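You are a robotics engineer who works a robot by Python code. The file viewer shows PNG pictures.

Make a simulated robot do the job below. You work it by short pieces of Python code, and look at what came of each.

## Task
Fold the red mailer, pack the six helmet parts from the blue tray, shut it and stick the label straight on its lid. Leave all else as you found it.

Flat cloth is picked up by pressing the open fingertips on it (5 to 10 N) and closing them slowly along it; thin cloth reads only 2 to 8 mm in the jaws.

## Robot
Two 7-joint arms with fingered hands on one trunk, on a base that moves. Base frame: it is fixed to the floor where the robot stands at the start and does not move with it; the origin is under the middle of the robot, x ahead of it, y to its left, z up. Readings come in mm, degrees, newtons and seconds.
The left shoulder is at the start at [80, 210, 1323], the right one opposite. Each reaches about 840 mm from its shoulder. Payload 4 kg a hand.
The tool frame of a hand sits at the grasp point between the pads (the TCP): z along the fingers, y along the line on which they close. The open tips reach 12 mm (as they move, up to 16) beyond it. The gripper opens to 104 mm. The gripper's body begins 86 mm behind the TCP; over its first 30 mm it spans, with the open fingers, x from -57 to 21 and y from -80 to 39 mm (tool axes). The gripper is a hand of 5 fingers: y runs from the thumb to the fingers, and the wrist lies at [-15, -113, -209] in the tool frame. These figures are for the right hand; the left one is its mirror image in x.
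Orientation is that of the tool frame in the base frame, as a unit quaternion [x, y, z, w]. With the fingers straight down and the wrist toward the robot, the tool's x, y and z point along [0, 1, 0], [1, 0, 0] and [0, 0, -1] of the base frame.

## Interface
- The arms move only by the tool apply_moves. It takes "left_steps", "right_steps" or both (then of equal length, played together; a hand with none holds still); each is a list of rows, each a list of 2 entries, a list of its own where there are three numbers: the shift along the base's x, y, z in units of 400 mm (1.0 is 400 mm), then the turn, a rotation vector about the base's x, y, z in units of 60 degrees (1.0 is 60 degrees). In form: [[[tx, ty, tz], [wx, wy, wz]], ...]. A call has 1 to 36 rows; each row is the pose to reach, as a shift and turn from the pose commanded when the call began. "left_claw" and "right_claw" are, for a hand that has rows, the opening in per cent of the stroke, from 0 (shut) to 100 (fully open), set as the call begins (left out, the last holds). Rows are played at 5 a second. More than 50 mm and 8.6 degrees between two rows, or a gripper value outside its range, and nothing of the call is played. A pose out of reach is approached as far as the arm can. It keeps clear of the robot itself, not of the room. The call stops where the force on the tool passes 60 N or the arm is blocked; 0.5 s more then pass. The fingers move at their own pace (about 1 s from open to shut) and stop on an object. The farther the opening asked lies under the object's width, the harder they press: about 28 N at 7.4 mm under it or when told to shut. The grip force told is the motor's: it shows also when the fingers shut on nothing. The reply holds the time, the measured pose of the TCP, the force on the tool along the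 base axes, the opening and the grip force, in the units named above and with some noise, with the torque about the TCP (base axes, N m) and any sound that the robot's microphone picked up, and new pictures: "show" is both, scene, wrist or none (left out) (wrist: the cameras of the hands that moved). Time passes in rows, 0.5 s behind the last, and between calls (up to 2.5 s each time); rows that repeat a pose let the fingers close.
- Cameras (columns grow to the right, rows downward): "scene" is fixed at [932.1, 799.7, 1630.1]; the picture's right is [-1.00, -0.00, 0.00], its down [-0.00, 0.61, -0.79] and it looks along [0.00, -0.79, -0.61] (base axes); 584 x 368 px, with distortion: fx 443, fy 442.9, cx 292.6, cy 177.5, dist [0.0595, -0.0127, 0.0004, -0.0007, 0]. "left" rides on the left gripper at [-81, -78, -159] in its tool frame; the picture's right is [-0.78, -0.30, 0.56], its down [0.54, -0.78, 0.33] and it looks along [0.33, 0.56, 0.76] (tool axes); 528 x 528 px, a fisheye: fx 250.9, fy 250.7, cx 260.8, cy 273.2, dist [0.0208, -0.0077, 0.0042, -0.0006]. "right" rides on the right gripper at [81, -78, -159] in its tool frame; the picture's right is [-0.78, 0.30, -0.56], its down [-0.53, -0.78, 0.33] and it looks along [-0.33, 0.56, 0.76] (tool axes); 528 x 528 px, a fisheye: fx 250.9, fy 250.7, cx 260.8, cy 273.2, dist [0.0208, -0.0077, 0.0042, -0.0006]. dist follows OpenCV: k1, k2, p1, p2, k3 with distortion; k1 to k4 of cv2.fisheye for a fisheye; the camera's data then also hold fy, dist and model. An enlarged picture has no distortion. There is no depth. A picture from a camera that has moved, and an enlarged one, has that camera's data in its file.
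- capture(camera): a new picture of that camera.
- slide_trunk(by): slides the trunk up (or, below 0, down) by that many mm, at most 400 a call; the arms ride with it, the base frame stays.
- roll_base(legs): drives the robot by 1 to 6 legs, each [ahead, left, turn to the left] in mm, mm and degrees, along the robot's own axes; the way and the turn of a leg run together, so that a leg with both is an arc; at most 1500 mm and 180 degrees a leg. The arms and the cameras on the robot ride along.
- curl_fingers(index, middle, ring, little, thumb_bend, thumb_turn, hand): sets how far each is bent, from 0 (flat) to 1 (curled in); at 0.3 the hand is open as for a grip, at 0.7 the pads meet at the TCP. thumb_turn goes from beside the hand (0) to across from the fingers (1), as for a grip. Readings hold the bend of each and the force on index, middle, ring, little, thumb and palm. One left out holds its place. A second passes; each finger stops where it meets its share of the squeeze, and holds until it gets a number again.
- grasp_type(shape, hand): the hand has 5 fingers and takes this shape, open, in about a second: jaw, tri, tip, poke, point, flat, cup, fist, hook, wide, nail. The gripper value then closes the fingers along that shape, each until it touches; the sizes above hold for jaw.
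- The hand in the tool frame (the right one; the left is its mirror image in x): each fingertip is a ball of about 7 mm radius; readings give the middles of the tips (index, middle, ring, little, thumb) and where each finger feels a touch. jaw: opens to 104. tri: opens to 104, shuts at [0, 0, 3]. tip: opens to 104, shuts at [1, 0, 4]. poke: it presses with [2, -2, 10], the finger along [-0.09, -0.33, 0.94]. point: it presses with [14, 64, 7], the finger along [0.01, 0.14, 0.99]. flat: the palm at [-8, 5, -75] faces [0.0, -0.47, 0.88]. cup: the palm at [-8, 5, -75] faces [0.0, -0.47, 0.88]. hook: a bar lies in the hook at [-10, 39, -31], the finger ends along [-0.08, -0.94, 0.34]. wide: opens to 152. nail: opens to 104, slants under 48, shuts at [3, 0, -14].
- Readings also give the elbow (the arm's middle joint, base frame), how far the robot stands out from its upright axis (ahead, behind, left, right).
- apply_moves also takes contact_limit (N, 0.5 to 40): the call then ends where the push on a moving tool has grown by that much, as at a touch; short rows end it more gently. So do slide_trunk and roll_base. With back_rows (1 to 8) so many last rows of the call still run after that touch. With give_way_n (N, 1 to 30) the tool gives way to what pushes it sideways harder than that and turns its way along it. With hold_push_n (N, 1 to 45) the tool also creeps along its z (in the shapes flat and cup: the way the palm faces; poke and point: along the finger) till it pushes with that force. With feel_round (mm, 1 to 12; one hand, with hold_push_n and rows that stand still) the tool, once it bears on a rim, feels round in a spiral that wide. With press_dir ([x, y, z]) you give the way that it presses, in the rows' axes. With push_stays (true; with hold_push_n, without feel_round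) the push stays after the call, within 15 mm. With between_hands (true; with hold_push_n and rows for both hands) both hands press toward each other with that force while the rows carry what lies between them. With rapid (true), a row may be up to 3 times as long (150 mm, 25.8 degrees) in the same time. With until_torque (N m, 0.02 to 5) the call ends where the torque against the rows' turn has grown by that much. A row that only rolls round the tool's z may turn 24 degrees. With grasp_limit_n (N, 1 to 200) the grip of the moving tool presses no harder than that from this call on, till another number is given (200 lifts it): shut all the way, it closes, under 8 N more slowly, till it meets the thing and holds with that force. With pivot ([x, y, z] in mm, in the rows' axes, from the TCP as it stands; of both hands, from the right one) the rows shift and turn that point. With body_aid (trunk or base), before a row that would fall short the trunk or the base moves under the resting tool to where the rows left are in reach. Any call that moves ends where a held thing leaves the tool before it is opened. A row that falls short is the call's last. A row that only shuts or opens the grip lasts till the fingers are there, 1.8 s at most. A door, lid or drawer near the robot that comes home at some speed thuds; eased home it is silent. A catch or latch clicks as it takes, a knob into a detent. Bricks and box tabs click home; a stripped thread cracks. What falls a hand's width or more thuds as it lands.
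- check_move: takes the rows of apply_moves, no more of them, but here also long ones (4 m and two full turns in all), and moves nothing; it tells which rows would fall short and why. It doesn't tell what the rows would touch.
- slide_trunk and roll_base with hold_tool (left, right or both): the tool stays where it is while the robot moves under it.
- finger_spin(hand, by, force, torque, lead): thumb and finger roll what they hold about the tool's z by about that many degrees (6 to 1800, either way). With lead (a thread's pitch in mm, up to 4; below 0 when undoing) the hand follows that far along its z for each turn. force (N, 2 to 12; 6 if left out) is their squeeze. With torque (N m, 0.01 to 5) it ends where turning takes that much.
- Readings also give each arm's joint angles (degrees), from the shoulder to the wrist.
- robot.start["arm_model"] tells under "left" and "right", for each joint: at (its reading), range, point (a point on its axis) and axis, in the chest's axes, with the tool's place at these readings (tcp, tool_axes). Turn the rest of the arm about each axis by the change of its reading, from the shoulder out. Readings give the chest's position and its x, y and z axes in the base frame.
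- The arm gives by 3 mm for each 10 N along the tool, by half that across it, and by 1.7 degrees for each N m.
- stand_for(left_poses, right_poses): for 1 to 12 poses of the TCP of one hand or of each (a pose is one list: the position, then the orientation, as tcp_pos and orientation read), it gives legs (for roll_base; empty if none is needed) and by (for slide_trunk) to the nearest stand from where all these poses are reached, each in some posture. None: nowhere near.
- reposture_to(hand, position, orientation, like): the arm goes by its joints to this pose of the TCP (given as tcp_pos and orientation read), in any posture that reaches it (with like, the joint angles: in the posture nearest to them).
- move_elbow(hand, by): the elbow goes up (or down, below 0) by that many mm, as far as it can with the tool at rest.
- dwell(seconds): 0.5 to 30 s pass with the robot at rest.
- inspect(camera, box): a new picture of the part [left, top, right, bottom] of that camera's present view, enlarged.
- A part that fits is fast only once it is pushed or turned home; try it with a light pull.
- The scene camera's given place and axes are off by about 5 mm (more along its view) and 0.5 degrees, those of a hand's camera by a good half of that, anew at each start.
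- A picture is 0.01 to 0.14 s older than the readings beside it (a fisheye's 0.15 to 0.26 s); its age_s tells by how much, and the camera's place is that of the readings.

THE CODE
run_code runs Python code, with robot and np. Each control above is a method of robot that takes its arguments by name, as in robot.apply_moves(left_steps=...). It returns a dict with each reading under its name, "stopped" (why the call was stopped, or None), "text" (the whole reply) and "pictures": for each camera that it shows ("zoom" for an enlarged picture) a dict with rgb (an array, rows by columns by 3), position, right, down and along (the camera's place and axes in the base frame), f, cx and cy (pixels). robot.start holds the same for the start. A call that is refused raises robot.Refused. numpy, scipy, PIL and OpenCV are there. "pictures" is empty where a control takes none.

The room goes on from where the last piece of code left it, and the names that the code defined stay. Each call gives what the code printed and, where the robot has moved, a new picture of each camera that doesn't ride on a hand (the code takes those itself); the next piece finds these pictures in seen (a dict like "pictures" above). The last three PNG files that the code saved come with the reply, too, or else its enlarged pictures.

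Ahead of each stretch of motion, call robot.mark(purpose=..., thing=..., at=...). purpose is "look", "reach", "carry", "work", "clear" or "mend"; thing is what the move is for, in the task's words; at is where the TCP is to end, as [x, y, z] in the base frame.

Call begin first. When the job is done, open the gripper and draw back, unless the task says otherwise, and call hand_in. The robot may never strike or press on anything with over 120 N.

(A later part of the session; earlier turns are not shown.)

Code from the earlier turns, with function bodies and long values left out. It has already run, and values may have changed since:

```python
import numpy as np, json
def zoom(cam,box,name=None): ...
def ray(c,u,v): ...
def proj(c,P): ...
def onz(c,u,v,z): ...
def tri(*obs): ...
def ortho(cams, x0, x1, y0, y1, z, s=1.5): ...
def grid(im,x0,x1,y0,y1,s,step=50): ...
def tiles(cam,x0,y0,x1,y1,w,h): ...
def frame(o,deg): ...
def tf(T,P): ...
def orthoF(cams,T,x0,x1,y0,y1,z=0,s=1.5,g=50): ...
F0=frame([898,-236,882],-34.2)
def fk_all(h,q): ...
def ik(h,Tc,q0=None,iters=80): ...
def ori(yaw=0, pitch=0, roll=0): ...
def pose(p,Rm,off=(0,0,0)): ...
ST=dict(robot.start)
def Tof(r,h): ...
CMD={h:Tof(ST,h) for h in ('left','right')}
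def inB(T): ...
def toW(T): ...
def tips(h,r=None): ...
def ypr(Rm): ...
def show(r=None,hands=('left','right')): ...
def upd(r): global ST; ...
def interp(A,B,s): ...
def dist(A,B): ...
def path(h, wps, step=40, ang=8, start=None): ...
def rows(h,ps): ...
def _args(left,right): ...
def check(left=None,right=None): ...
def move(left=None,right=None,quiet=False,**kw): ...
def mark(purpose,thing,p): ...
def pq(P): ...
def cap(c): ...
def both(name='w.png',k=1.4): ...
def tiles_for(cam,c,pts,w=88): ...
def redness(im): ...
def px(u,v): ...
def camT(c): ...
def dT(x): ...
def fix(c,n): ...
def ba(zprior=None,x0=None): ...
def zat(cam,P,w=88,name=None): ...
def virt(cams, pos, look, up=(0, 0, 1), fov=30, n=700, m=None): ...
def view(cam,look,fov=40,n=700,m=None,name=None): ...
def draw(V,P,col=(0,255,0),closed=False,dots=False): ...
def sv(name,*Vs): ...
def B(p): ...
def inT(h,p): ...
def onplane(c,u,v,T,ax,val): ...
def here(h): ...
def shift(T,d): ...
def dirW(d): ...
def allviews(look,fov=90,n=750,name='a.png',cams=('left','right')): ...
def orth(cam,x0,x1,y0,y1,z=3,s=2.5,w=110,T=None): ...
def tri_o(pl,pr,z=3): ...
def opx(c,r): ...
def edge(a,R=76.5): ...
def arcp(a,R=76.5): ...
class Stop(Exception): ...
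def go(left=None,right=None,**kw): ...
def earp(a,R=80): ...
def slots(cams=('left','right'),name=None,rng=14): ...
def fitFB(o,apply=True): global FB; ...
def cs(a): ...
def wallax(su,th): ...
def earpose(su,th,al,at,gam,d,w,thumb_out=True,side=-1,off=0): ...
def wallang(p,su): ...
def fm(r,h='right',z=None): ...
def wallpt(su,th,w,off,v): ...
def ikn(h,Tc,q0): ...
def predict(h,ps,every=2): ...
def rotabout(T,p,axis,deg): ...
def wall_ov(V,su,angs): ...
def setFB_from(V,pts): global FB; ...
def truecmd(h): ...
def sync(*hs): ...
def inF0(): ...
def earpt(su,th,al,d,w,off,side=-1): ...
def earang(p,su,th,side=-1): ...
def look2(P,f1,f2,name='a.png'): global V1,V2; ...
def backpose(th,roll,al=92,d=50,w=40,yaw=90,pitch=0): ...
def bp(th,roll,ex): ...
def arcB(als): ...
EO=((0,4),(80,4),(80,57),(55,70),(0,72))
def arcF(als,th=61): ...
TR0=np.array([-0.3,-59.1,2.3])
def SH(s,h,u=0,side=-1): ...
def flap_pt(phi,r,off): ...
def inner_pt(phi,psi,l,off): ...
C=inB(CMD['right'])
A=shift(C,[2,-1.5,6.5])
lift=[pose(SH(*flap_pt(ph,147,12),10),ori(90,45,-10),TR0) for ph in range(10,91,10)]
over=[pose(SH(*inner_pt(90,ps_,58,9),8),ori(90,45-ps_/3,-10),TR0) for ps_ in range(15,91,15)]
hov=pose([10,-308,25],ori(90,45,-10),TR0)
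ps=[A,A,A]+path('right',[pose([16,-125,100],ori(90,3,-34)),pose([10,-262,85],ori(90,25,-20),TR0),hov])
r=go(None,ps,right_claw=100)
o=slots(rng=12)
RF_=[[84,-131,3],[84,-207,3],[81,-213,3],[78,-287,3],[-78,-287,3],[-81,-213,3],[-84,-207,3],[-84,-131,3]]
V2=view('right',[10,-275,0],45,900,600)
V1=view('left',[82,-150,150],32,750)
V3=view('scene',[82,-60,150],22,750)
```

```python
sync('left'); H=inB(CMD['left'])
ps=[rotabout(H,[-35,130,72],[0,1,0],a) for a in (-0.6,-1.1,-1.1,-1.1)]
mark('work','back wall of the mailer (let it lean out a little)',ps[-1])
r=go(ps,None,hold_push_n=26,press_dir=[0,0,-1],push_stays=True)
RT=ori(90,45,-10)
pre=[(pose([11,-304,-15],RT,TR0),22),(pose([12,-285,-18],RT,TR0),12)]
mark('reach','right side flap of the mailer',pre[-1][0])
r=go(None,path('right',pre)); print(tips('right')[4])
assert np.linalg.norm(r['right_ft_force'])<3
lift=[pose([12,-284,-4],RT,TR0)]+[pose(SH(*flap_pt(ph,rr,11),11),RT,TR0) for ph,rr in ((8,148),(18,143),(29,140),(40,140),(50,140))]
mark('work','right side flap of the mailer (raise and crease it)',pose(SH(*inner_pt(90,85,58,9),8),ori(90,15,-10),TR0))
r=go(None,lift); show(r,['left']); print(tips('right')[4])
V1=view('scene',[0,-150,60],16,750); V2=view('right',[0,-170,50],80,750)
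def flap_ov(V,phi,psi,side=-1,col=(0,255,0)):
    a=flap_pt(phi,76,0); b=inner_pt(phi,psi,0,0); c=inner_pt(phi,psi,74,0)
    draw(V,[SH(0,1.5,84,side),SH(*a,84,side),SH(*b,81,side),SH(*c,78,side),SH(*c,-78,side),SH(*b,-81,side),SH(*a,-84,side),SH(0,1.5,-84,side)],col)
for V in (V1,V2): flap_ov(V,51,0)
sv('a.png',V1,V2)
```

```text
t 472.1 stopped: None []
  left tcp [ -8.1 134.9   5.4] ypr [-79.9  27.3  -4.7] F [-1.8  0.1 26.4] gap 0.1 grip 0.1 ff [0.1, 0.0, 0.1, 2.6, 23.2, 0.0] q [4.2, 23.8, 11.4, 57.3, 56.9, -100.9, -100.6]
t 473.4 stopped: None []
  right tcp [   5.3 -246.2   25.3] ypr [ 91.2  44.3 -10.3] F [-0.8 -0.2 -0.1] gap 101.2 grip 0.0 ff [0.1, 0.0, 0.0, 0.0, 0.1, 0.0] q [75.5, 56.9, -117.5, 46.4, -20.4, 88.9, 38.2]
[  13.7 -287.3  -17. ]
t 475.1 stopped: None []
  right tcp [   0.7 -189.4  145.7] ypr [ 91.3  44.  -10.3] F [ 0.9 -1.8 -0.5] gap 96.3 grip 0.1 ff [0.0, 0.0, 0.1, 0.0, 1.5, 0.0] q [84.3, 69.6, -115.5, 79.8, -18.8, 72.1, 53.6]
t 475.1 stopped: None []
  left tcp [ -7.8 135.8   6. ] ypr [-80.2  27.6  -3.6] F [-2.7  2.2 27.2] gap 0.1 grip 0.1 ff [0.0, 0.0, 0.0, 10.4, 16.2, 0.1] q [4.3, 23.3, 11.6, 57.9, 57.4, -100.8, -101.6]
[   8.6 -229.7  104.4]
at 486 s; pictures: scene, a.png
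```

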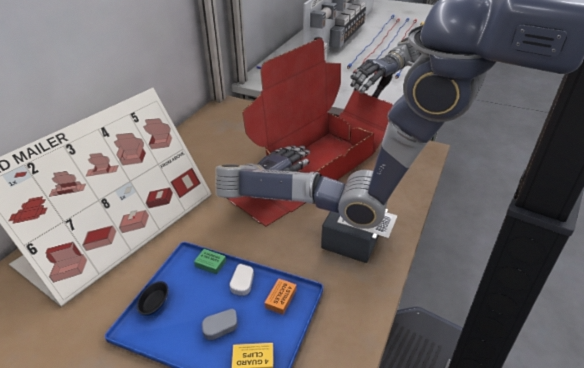

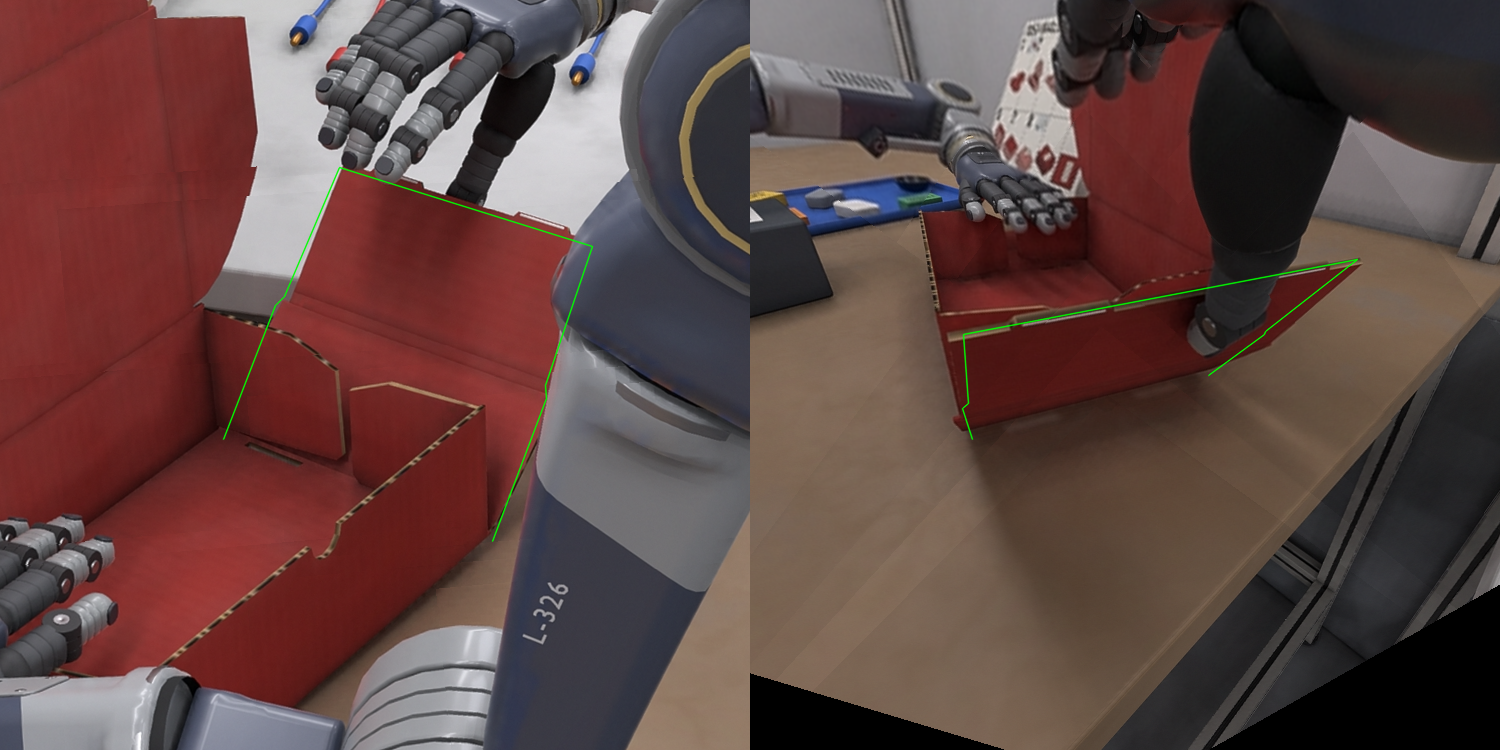

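```python
lift=[pose(SH(*flap_pt(ph,140,9),9),ori(90,p,-10),TR0) for ph,p in ((60,45),(70,45),(80,44),(90,43))]
r=go(None,lift); show(r,['left']); print(tips('right')[4])
V1=view('scene',[0,-130,70],17,750); V2=view('right',[0,-131,60],80,750)
for V in (V1,V2): flap_ov(V,90,0)
sv('a.png',V1,V2)
```

```text
t 489.7 stopped: None []
  right tcp [  0.9 -98.2 180. ] ypr [ 91.1  42.2 -10.4] F [ 1.   0.1 -0.4] gap 92.2 grip 0.1 ff [0.1, 0.0, 0.0, 0.0, 0.9, 0.0] q [77.9, 71.6, -113.7, 94.2, -19.3, 53.1, 61.2]
t 489.7 stopped: None []
  left tcp [ -5.9 136.1   5.2] ypr [-80.1  27.3  -4.3] F [-0.8  1.4 25.7] gap 0.1 grip 0.0 ff [0.0, 0.1, 0.0, 4.5, 21.7, 0.0] q [4.2, 23.7, 11.4, 57.4, 57.0, -100.8, -101.0]
[   9.3 -138.3  141.9]
at 501 s; pictures: scene, a.png
```

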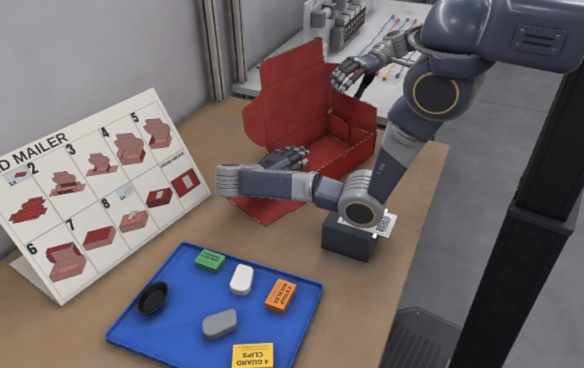

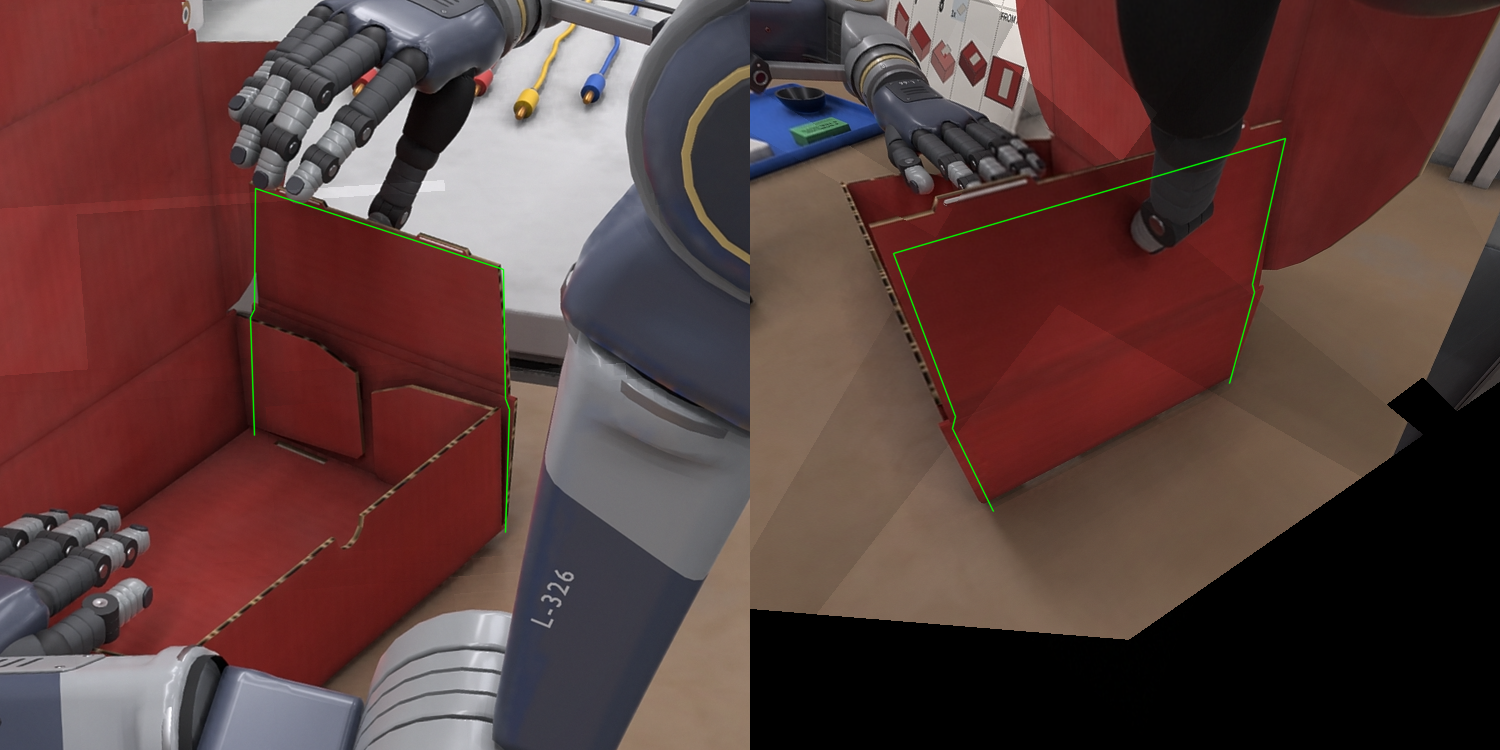

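```python
over=[pose(SH(*(inner_pt(90,ps_,58,9)+[0,3*(1-ps_/90)]),7),ori(90,43-25*ps_/90,-10),TR0) for ps_ in range(15,91,15)]
r=go(None,over); show(r,['left']); print(tips('right')[4])
V1=view('left',[0,-110,60],30,750); V2=view('right',[0,-110,50],80,750)
for V in (V1,V2): flap_ov(V,90,90)
sv('a.png',V1,V2)
```

```text
t 504.3 stopped: None []
  right tcp [  3.2 -15.  111.5] ypr [91.3 17.1 -9.7] F [ 0.6 -0.6  2.2] gap 89.6 grip 0.0 ff [0.0, 0.1, 0.0, 0.0, 2.9, 0.0] q [48.8, 86.5, -125.3, 101.2, -24.3, 13.6, 81.0]
t 504.3 stopped: None []
  left tcp [ -6.  136.    5.4] ypr [-80.1  27.3  -4.4] F [ 0.5  0.1 26.3] gap 0.1 grip 0.0 ff [0.1, 0.0, 0.1, 5.5, 21.0, 0.0] q [4.1, 23.6, 11.3, 57.7, 56.9, -100.6, -100.7]
[  7.  -67.9  94. ]
at 514 s; pictures: scene, a.png
```

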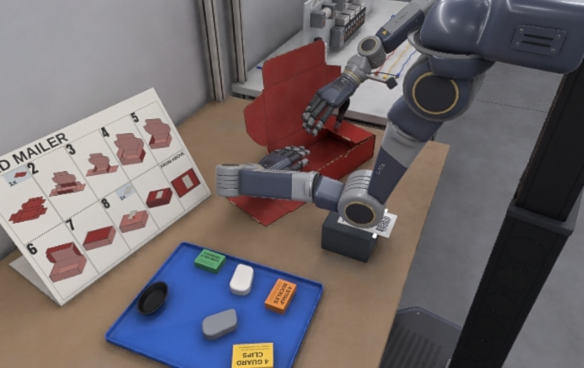

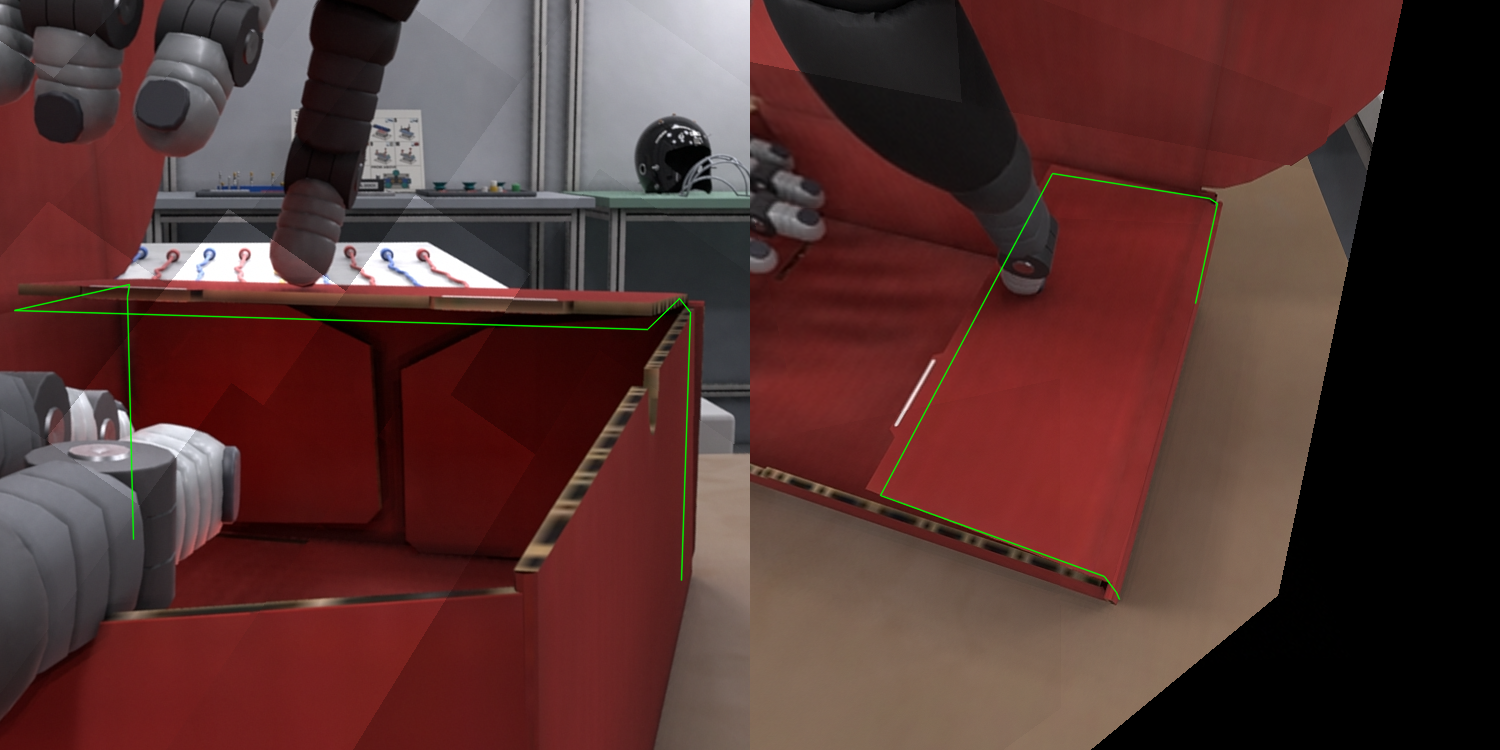

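```python
st=((90,76,22),(88,62,27),(78,55,33),(66,50,39),(54,45,43),(46,40,45))
ps=[pose(SH(*inner_pt(ph,ps_,55,9),6),ori(90,p,-8),TR0) for ph,ps_,p in st]
print([tf(p,TR0).round(0).tolist() for p in ps])
end=pose(SH(135,95,-2),ori(90,45,-6),TR0)
ps+=path('right',[(end,30)],start=ps[-1])
mark('reach','inner wall of the right flap (with the fingers)',end)
r=go(None,ps); show(r,['left']); print(tips('right'))
V1=view('scene',[0,-160,70],17,750); V2=view('right',[0,-170,70],80,750)
for V in (V1,V2): flap_ov(V,55,45)
sv('a.png',V1,V2)
```

```text
[[6.0, -76.0, 104.0], [6.0, -88.0, 118.0], [6.0, -114.0, 128.0], [6.0, -146.0, 130.0], [6.0, -177.0, 125.0], [6.0, -199.0, 116.0]]
t 516.7 stopped: None []
  right tcp [  -6.5 -226.6  138.4] ypr [91.  44.4 -6.5] F [ 0.4  0.2 -0.6] gap 100.8 grip 0.1 ff [0.1, 0.0, 0.0, 0.1, 0.1, 0.1] q [85.2, 70.8, -117.2, 74.0, -16.9, 79.0, 54.0]
t 516.7 stopped: None []
  left tcp [ -6.1 136.    5.1] ypr [-80.2  27.2  -4.8] F [ 0.6  0.8 26.2] gap 0.1 grip 0.0 ff [0.0, 0.1, 0.0, 3.6, 22.5, 0.1] q [4.2, 23.9, 11.4, 57.2, 56.9, -100.8, -100.7]
[[ -17.6 -183.   175.7]
 [  -0.3 -181.5  177.7]
 [  15.2 -184.4  183.1]
 [  30.  -198.1  194.4]
 [  -0.5 -266.9   95.8]]
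at 517 s; pictures: scene, a.png
```

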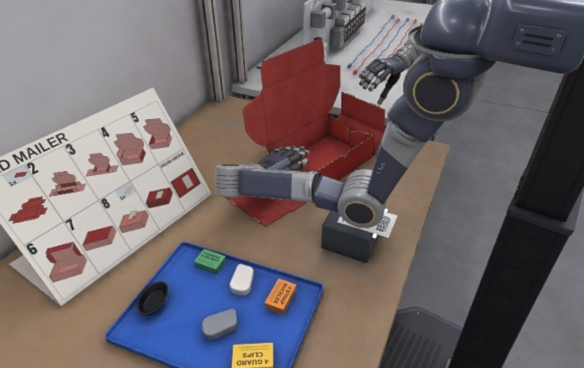

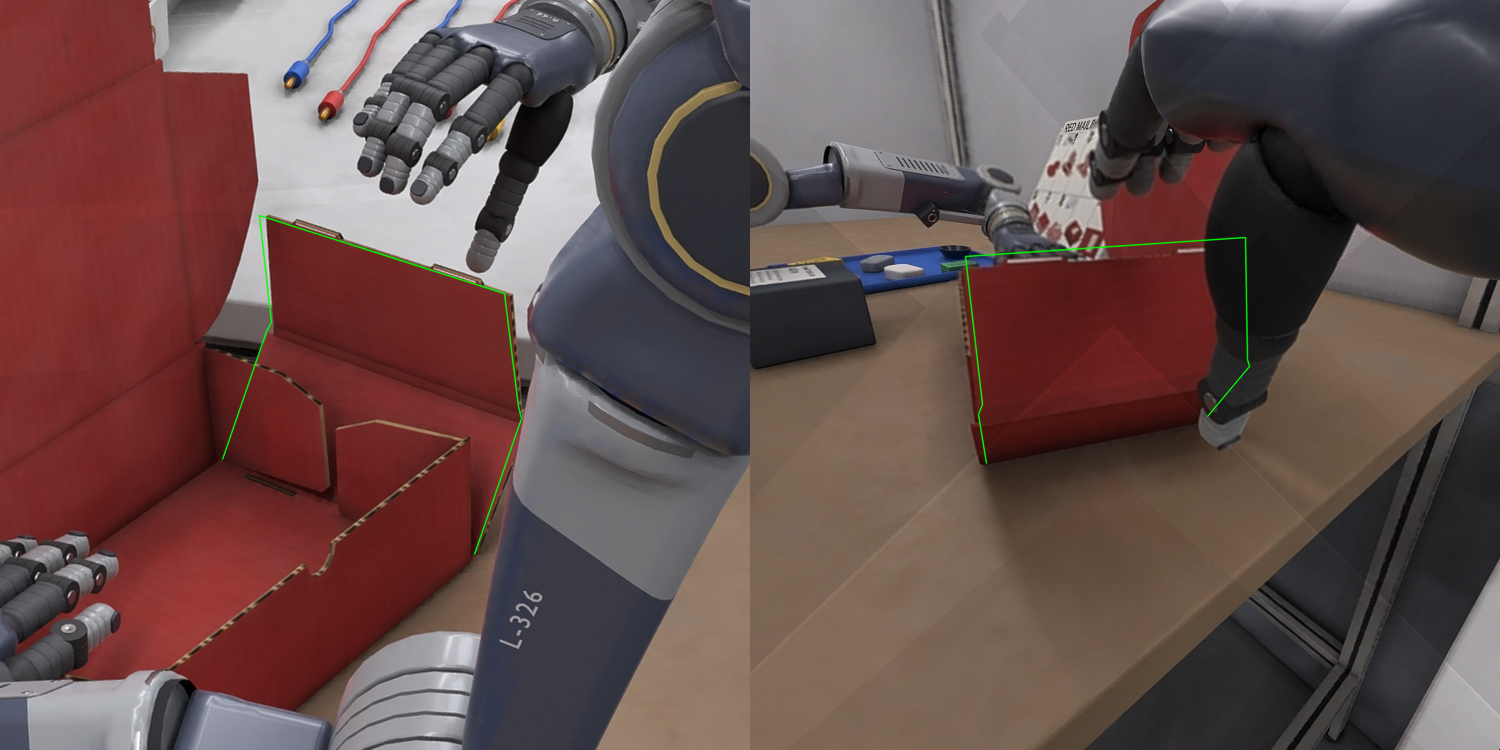

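```python
print(ST['left_fingertips'],ST['left_bend'],ST['left_touch'])
def FP(sh,p,D,u=0,roll=-4,side=-1):
    return pose(SH(sh[0],sh[1],u,side),ori(-90*side,p,roll*-side),[0,D/2,3.5])
st=((50,50,45),(63,52,45),(76,55,45),(87,60,42),(90,74,37),(90,88,32))
ps=path('right',[(FP((72,160),45,82,-8),30),(FP((66,120),45,82,-8),25)])+[FP(inner_pt(ph,ps_,55,9),p,82,-8) for ph,ps_,p in st]
print([ (tf(p,[0,41,3.5]).round(0).tolist(),tf(p,[0,-41,3]).round(0).tolist()) for p in ps])
mark('work','inner wall of the right flap (roll it over the ears)',FP((-15,28),3,23,-8))
r=go(None,ps,right_claw=66); show(r,['left']); print(tips('right'),r['right_touch'])
V1=view('left',[0,-110,60],30,750); V2=view('right',[0,-110,50],80,750)
for V in (V1,V2): flap_ov(V,90,88); wall_ov(V,-1,[90])
sv('a.png',V1,V2)
```

```text
[[-11.9, 96.3, -25.1], [11.0, 105.6, -18.8], [33.2, 97.6, -24.2], [55.7, 76.6, -39.5], [-34.9, 58.0, -47.8]] [0.0, 0.0, 0.01, 0.0, 0.72, 0.0] [None, None, None, [51.0, 26.0, -71.1], [-28.9, 23.4, -60.0]]
[([-8.0, -203.0, 160.0], [-4.0, -261.0, 103.0]), ([-8.0, -200.0, 140.0], [-4.0, -258.0, 83.0]), ([-8.0, -197.0, 120.0], [-4.0, -255.0, 63.0]), ([-8.0, -181.0, 121.0], [-4.0, -239.0, 64.0]), ([-8.0, -151.0, 129.0], [-4.0, -209.0, 71.0]), ([-8.0, -119.0, 128.0], [-4.0, -177.0, 71.0]), ([-8.0, -91.0, 120.0], [-4.0, -152.0, 66.0]), ([-8.0, -77.0, 106.0], [-5.0, -143.0, 57.0]), ([-8.0, -72.0, 93.0], [-5.0, -142.0, 50.0])]
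!! off right 5.0 1.4
t 519.0 stopped: None []
  right tcp [  -7.7 -107.5   78.7] ypr [91.3 31.4 -4.3] F [-0.2 -1.4  1.8] gap 67.6 grip 0.0 ff [0.6, 1.2, 0.0, 0.1, 0.0, 0.0] q [73.0, 68.4, -122.7, 86.7, -24.6, 47.2, 61.9]
t 519.0 stopped: None []
  left tcp [ -5.9 135.8   5.3] ypr [-80.1  27.1  -4.5] F [-0.3  0.4 27.3] gap 0.1 grip 0.0 ff [0.0, 0.0, 0.0, 3.8, 22.1, 0.1] q [4.2, 23.8, 11.4, 57.4, 56.9, -100.7, -100.8]
[[ -16.1  -70.1   96.7]
 [   1.   -70.5   98.1]
 [  16.5  -70.9  102.5]
 [  31.5  -75.8  115.6]
 [  -4.9 -141.6   55. ]] [[6.8, 38.6, 9.9], [-7.2, 42.2, 12.2], None, None, None]
at 519 s; pictures: scene, a.png
```

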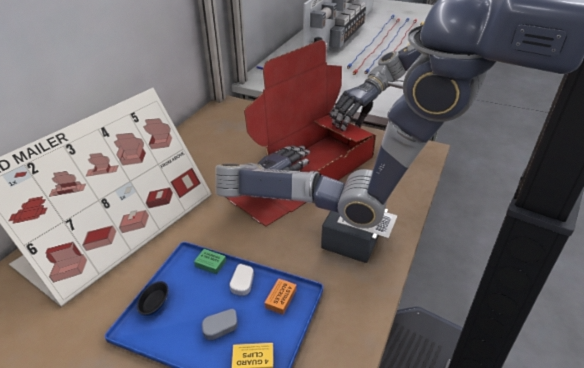

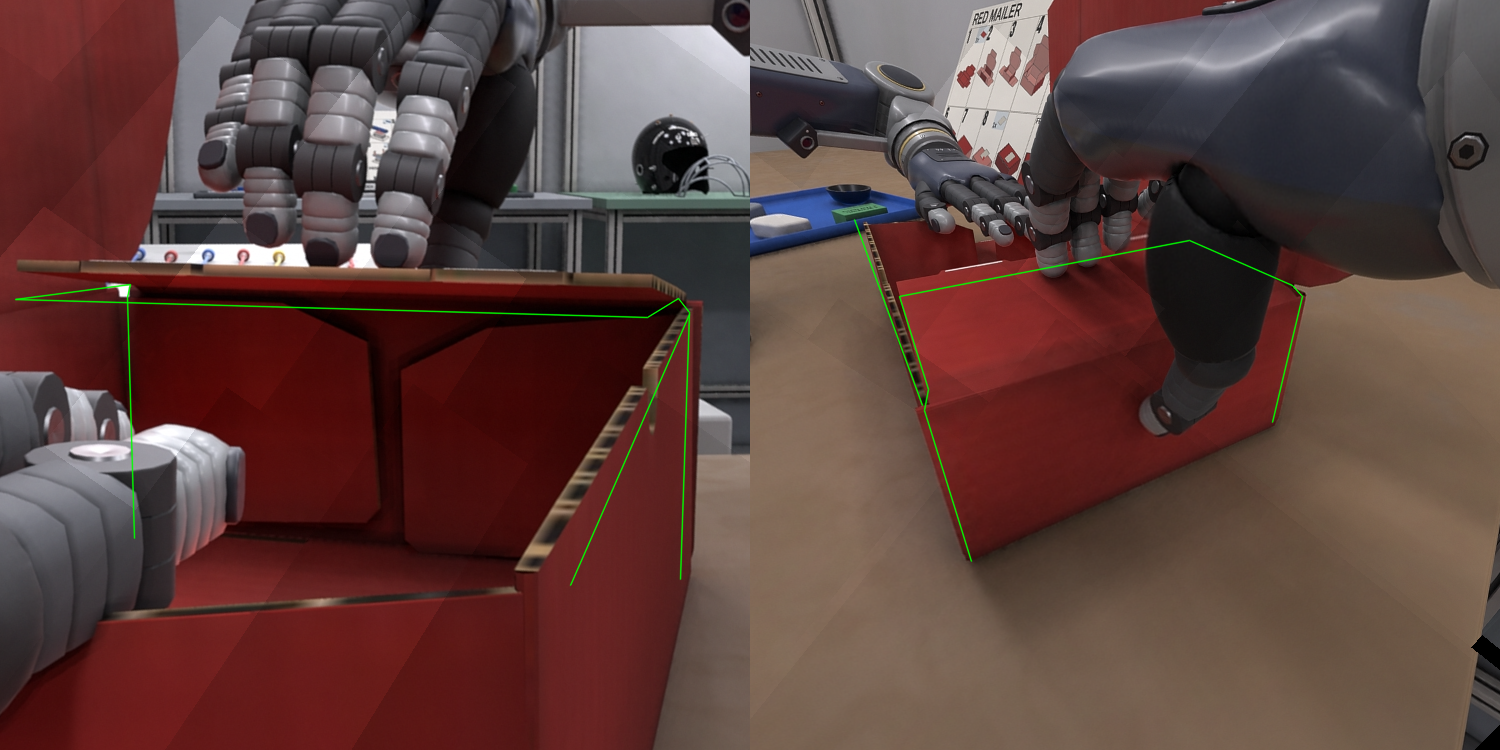

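```python
sync('left'); H=inB(CMD['left']); M=inB(Tof(ST,'left')); print(H[:3,3],ypr(H[:3,:3]),M[:3,3],ypr(M[:3,:3]))
N=shift(rotabout(M,[-35,132,72],[0,1,0],3.8),[0,0,1.2])
mark('work','front and back walls of the mailer (hold them square)',N)
r=go([interp(H,N,0.5),N,N],None); print(r['left_touch'],r['left_fingertips']); show(r,['right'])
V1=view('left',[0,-110,50],30,750); V2=view('right',[-82,-120,75],25,750); V3=view('scene',[0,-110,50],13,1000,700)
for V in (V1,V2,V3): flap_ov(V,90,84)
sv('a.png',V1,V2); sv('b.png',V3)
```

```text
[-10.  133.8  -7.1] [-80.2  27.6  -4.9] [ -5.9 135.8   5.3] [-80.1  27.1  -4.5]
t 520.1 stopped: None []
  left tcp [ -8.6 136.8   7.3] ypr [-79.7  25.9  -7.2] F [-0.2  0.8  6.5] gap 0.1 grip 0.1 ff [0.1, 0.1, 0.1, 4.7, 2.4, 0.0] q [3.9, 24.0, 11.1, 58.2, 55.7, -101.5, -97.4]
[None, None, None, [50.0, 25.3, -72.4], [-29.6, 20.6, -56.7]] [[-11.9, 96.3, -25.1], [11.0, 105.6, -18.8], [33.2, 97.6, -24.2], [55.2, 75.7, -40.1], [-35.0, 57.3, -45.5]]
t 520.1 stopped: None []
  right tcp [  -7.9 -109.2   76.6] ypr [91.1 31.4 -4.2] F [-0.2  0.1  1.8] gap 67.9 grip 0.1 ff [0.6, 0.8, 0.1, 0.0, 0.1, 0.0] q [73.2, 68.4, -122.7, 86.9, -24.6, 47.2, 61.8]
at 520 s; pictures: scene, a.png, b.png
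```

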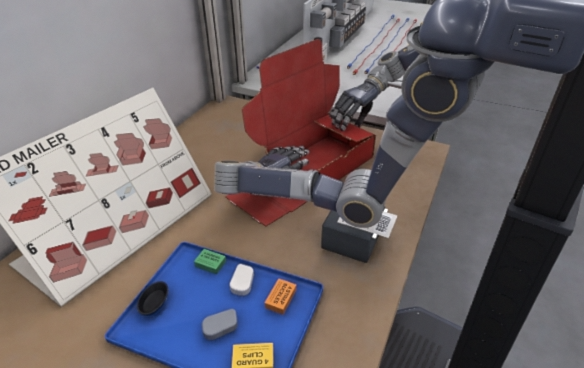

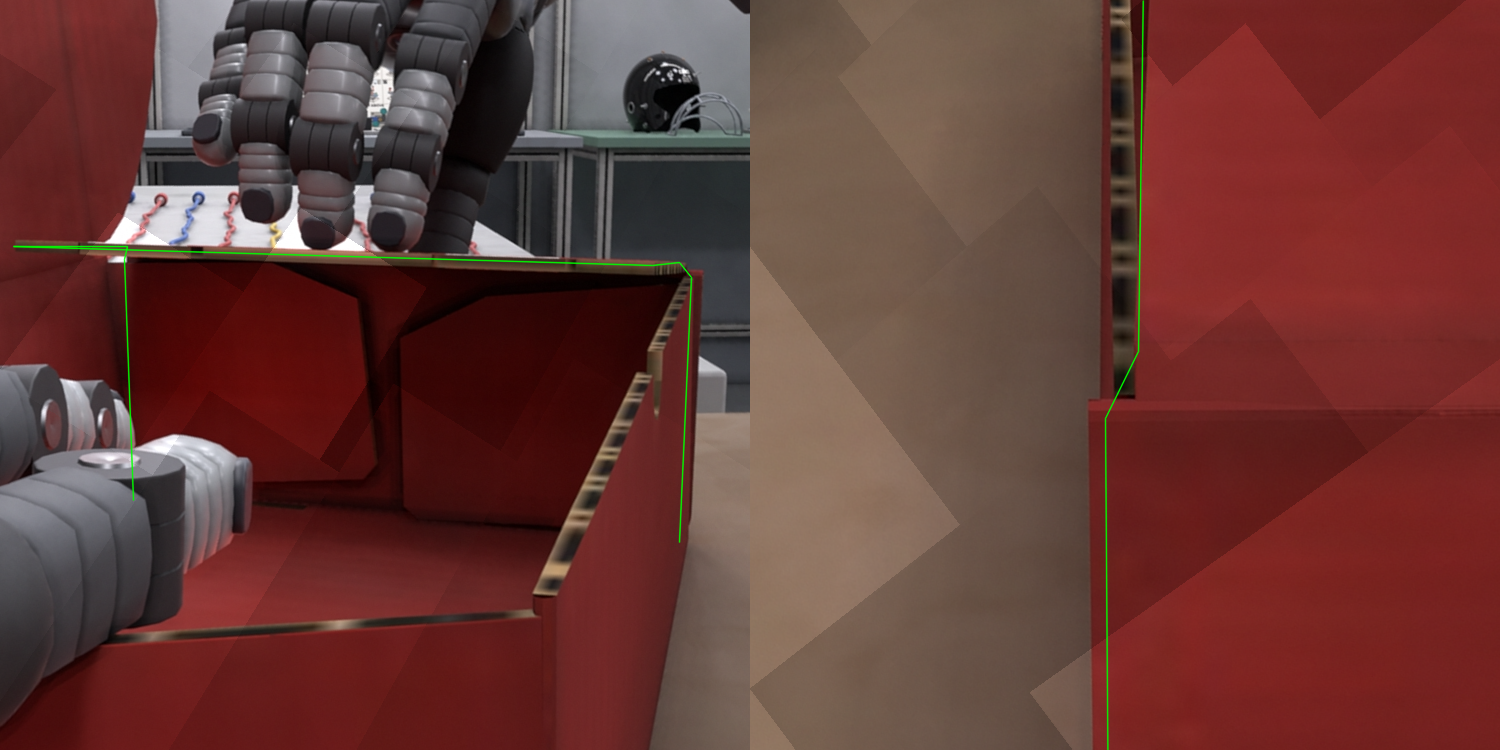

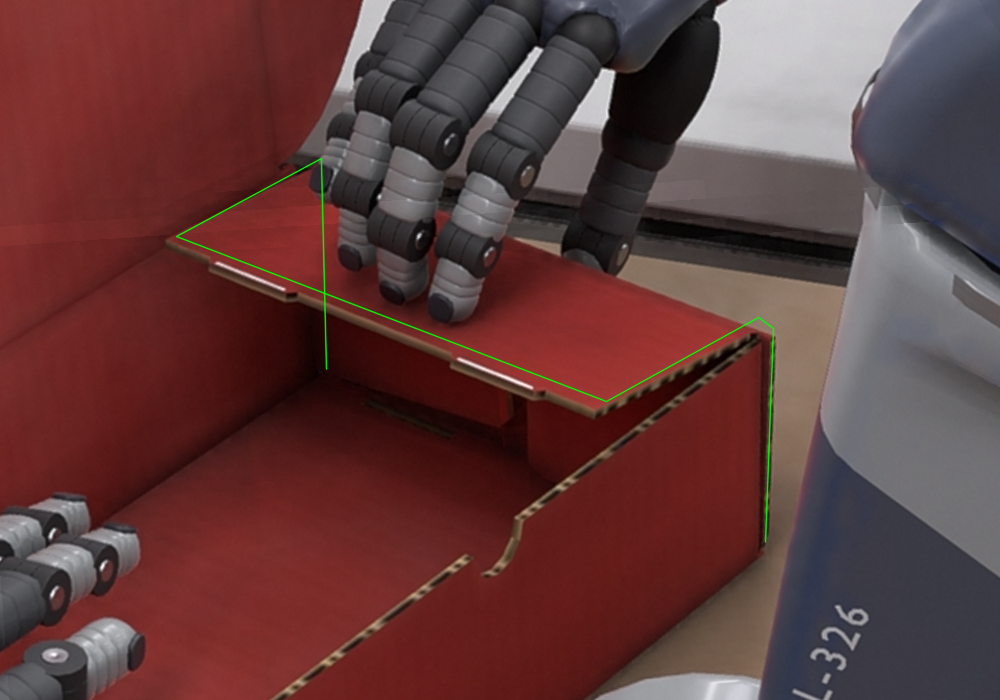

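```python
def S(psi,l,D,u=-8,sT=8.8):
    F=inner_pt(90,psi,l,9); p=np.degrees(np.arccos(np.clip((sT-F[0])/D,-1,1))); return FP(F,p,D,u,-3),p,F
for a in ((98,54,82),(108,53,82),(118,52,70),(128,52,63.5),(140,51,55),(152,50,46.5)): P,p,F=S(*a); print(a,round(p,1),F.round(1),P[:3,3].round(1))
r=go(None,[S(97,54,82)[0],S(106,53,82)[0]]); print(r['right_touch'])
P2=S(128,52,63.5)[0]
r=move(None,path('right',[P2],step=8),right_claw=48,grasp_limit_n=12); print(tips('right'),r['right_touch']); show(r,['left'])
V1=view('left',[0,-110,50],30,750); V2=view('right',[-30,-120,50],80,750); V3=view('scene',[0,-110,50],13,1000,700)
for V in (V1,V2,V3): flap_ov(V,90,128)
sv('a.png',V1,V2); sv('b.png',V3)
```

```text
(98, 54, 82) 33.9 [-59.3  82.8] [  -7.  -107.7   62.9]
(108, 53, 82) 35.4 [-58.   73.2] [  -6.9 -108.4   52.3]
(118, 52, 70) 23.7 [-55.3  64.1] [  -7.4 -109.2   53.3]
(128, 52, 63.5) 17.0 [-51.9  55.2] [  -7.7 -110.5   49.3]
(140, 51, 55) 10.3 [-45.3  46.3] [  -7.9 -113.4   44.8]
(152, 50, 46.5) 8.0 [-37.2  39. ] [  -8.  -117.3   39.2]
t 521.0 stopped: None []
  right tcp [  -6.4 -106.6   55.8] ypr [91.  34.9 -3.1] F [-0.  -0.1  3.5] gap 68.1 grip 0.1 ff [1.8, 1.6, 0.0, 0.1, 0.0, 0.0] q [72.9, 63.2, -122.6, 80.3, -23.5, 52.1, 58.1]
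[[7.7, 38.0, 8.2], [-8.4, 39.4, 9.7], None, None, None]
t 522.2 stopped: None []
  right tcp [  -8.3 -109.9   50.3] ypr [91.  16.6 -2.7] F [-0.5  0.5  1.1] gap 58.5 grip 4.8 ff [1.2, 1.5, 0.1, 0.0, 1.4, 0.0] q [64.1, 77.5, -128.5, 91.8, -28.5, 32.2, 73.0]
[[ -15.4  -69.6   57.7]
 [   1.5  -70.1   58.7]
 [  17.8  -73.6   62.9]
 [  33.1  -75.1   74.6]
 [  -7.  -139.2   38.9]] [[6.2, 37.1, 8.1], [-9.9, 36.9, 9.2], None, None, [-0.6, -24.0, 5.0]]
t 522.2 stopped: None []
  left tcp [ -8.4 137.3   7.1] ypr [-79.7  25.9  -6.8] F [-0.3  1.4  6.5] gap 0.1 grip 0.0 ff [0.0, 0.0, 0.0, 4.9, 1.4, 0.1] q [3.9, 24.0, 11.1, 58.4, 55.8, -101.4, -97.7]
at 522 s; pictures: scene, a.png, b.png
```

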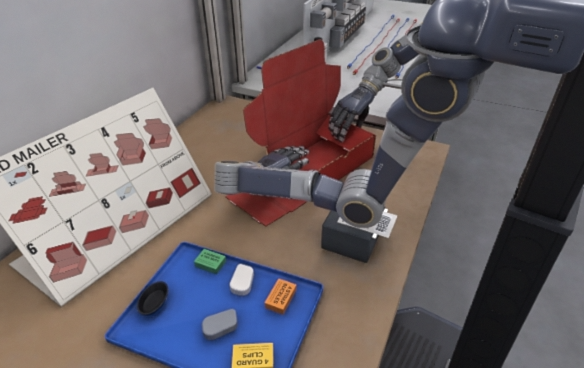

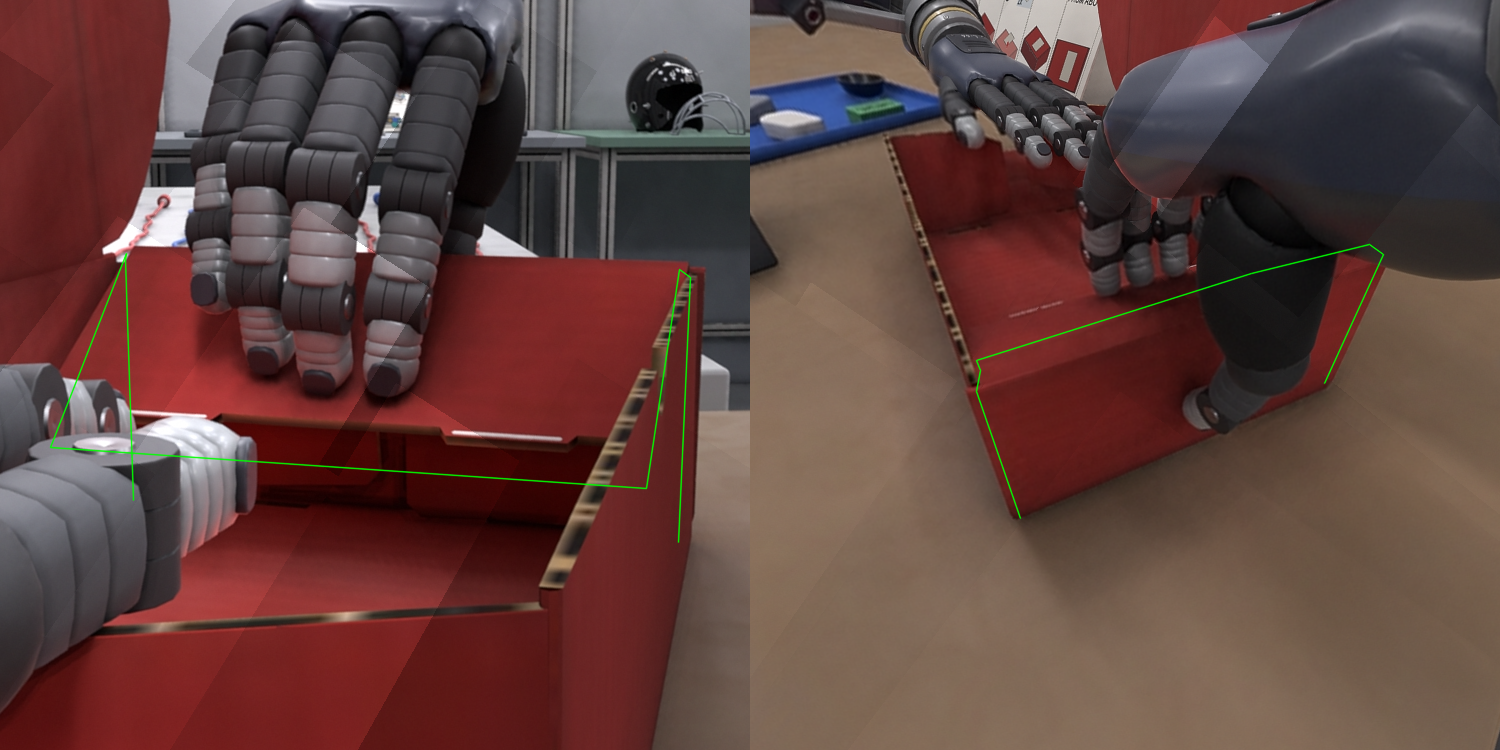

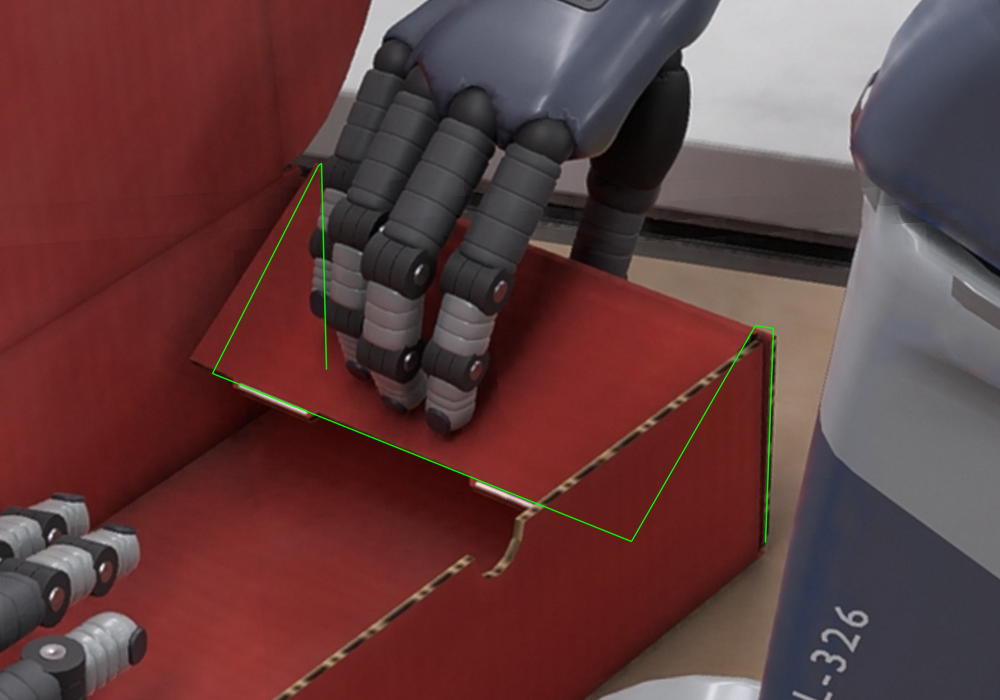

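```python
P3,p,F=S(150,47,46); print(p,F,P3[:3,3])
r=move(None,path('right',[P3],step=4),right_claw=24,grasp_limit_n=12); print(tips('right'),r['right_touch']); show(r,['left'])
V1=view('left',[0,-110,40],30,750); V3=view('scene',[0,-110,40],13,750)
for V in (V1,V3): flap_ov(V,90,150)
sv('a.png',V1,V3)
```

```text
3.9670584003672045 [-37.1  42.8] [  -8.1 -117.1   44.7]
t 523.6 stopped: None []
  right tcp [  -7.6 -117.4   45.8] ypr [91.2  3.3 -2.5] F [-0.4  1.7  0.2] gap 45.3 grip 5.2 ff [1.2, 1.0, 0.0, 0.0, 1.5, 0.1] q [51.7, 89.9, -136.1, 97.0, -29.4, 19.7, 86.3]
[[ -13.7  -83.4   44.1]
 [   3.   -84.3   44.5]
 [  18.9  -82.6   49.1]
 [  33.7  -86.6   61.2]
 [  -7.  -140.5   41.8]] [[6.3, 28.6, 8.2], [-10.7, 28.3, 7.7], None, None, [-0.7, -16.2, 2.2]]
t 523.6 stopped: None []
  left tcp [ -8.5 137.    7.1] ypr [-79.8  25.8  -6.9] F [-1.1 -0.3  6.9] gap 0.1 grip 0.1 ff [0.0, 0.0, 0.0, 5.4, 1.2, 0.1] q [3.9, 24.0, 11.1, 58.3, 55.8, -101.4, -97.6]
at 524 s; pictures: scene, a.png
```

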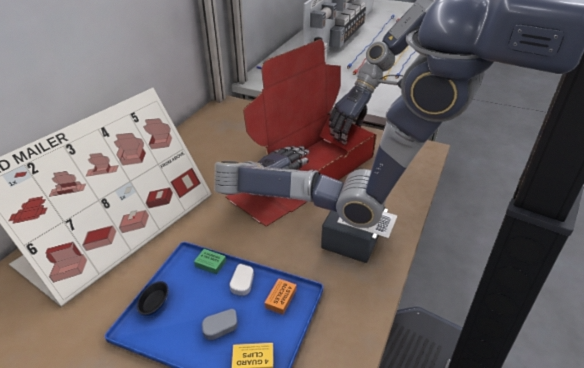

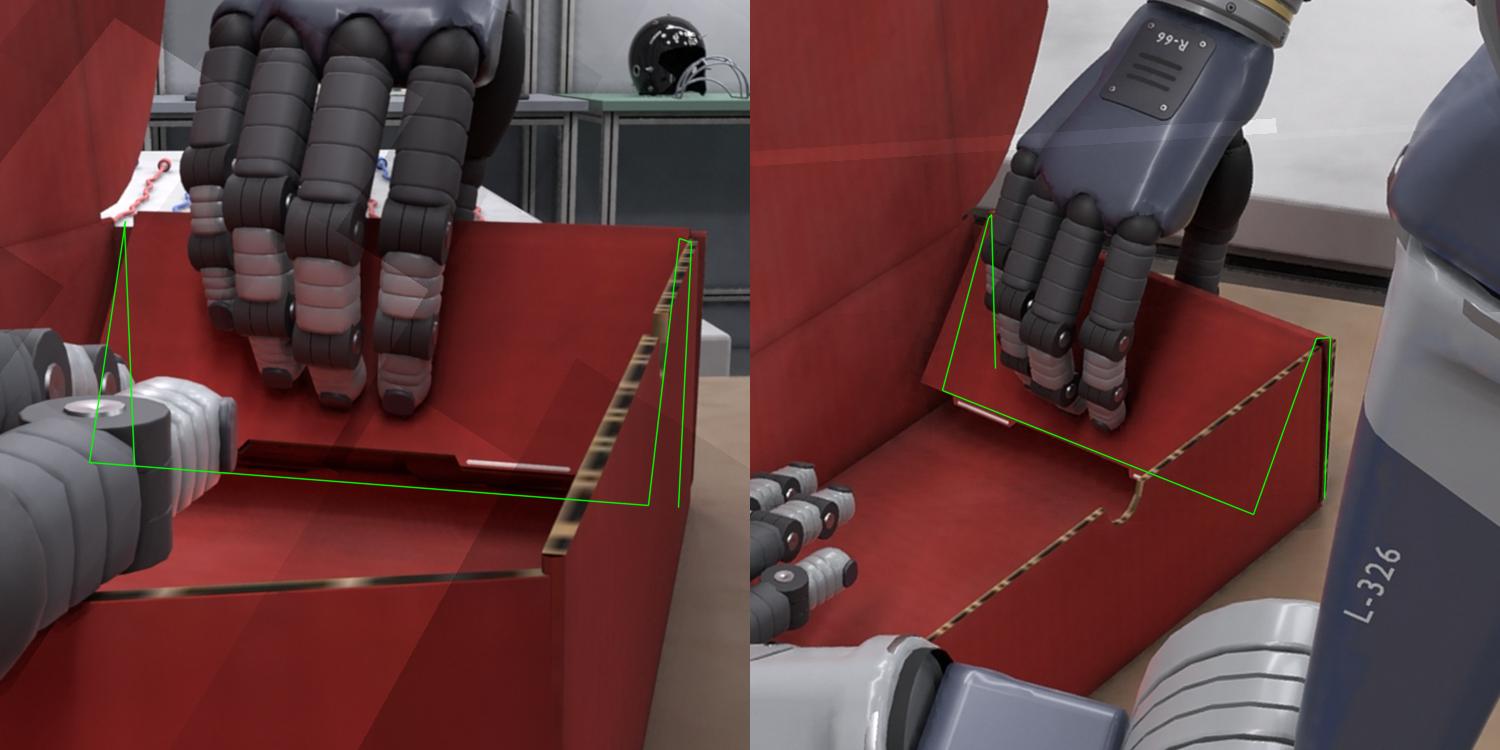

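```python
P4=pose(SH(-7.5,35,-8),ori(90,0,-2))
ps=path('right',[P4],step=3)+[P4]*3
r=move(None,ps,right_claw=0,grasp_limit_n=28); print(tips('right'),r['right_touch']); show(r,['left'])
print([l for l in r['text'].split('\n') if 'click' in l or 'sound' in l or 'heard' in l])
V1=view('left',[0,-120,35],30,750); V3=view('scene',[0,-120,35],13,750)
for V in (V1,V3): flap_ov(V,90,180)
sv('a.png',V1,V3)
```

```text
t 525.7 stopped: None []
  right tcp [  -7.7 -125.1   35.4] ypr [91.3 -0.7 -1.4] F [-0.8 -4.7  6. ] gap 25.3 grip 20.8 ff [6.6, 3.3, 0.1, 0.0, 15.9, 0.1] q [47.4, 92.1, -139.3, 96.0, -29.0, 18.6, 89.6]
[[ -13.5 -104.4   32.2]
 [   3.5 -104.6   32.9]
 [  19.  -102.2   37.4]
 [  33.2 -103.1   48.5]
 [  -7.9 -136.8   34.9]] [[6.6, 15.7, 4.5], [-11.3, 14.4, 3.7], None, None, [-0.6, -6.4, 0.9]]
t 525.7 stopped: None []
  left tcp [ -8.5 136.5   7.5] ypr [-79.7  25.7  -7.1] F [0.2 1.1 7.1] gap 0.1 grip 0.1 ff [0.0, 0.1, 0.0, 4.0, 2.6, 0.0] q [3.9, 24.0, 11.1, 58.3, 55.8, -101.5, -97.4]
[]
at 526 s; pictures: scene, a.png
```

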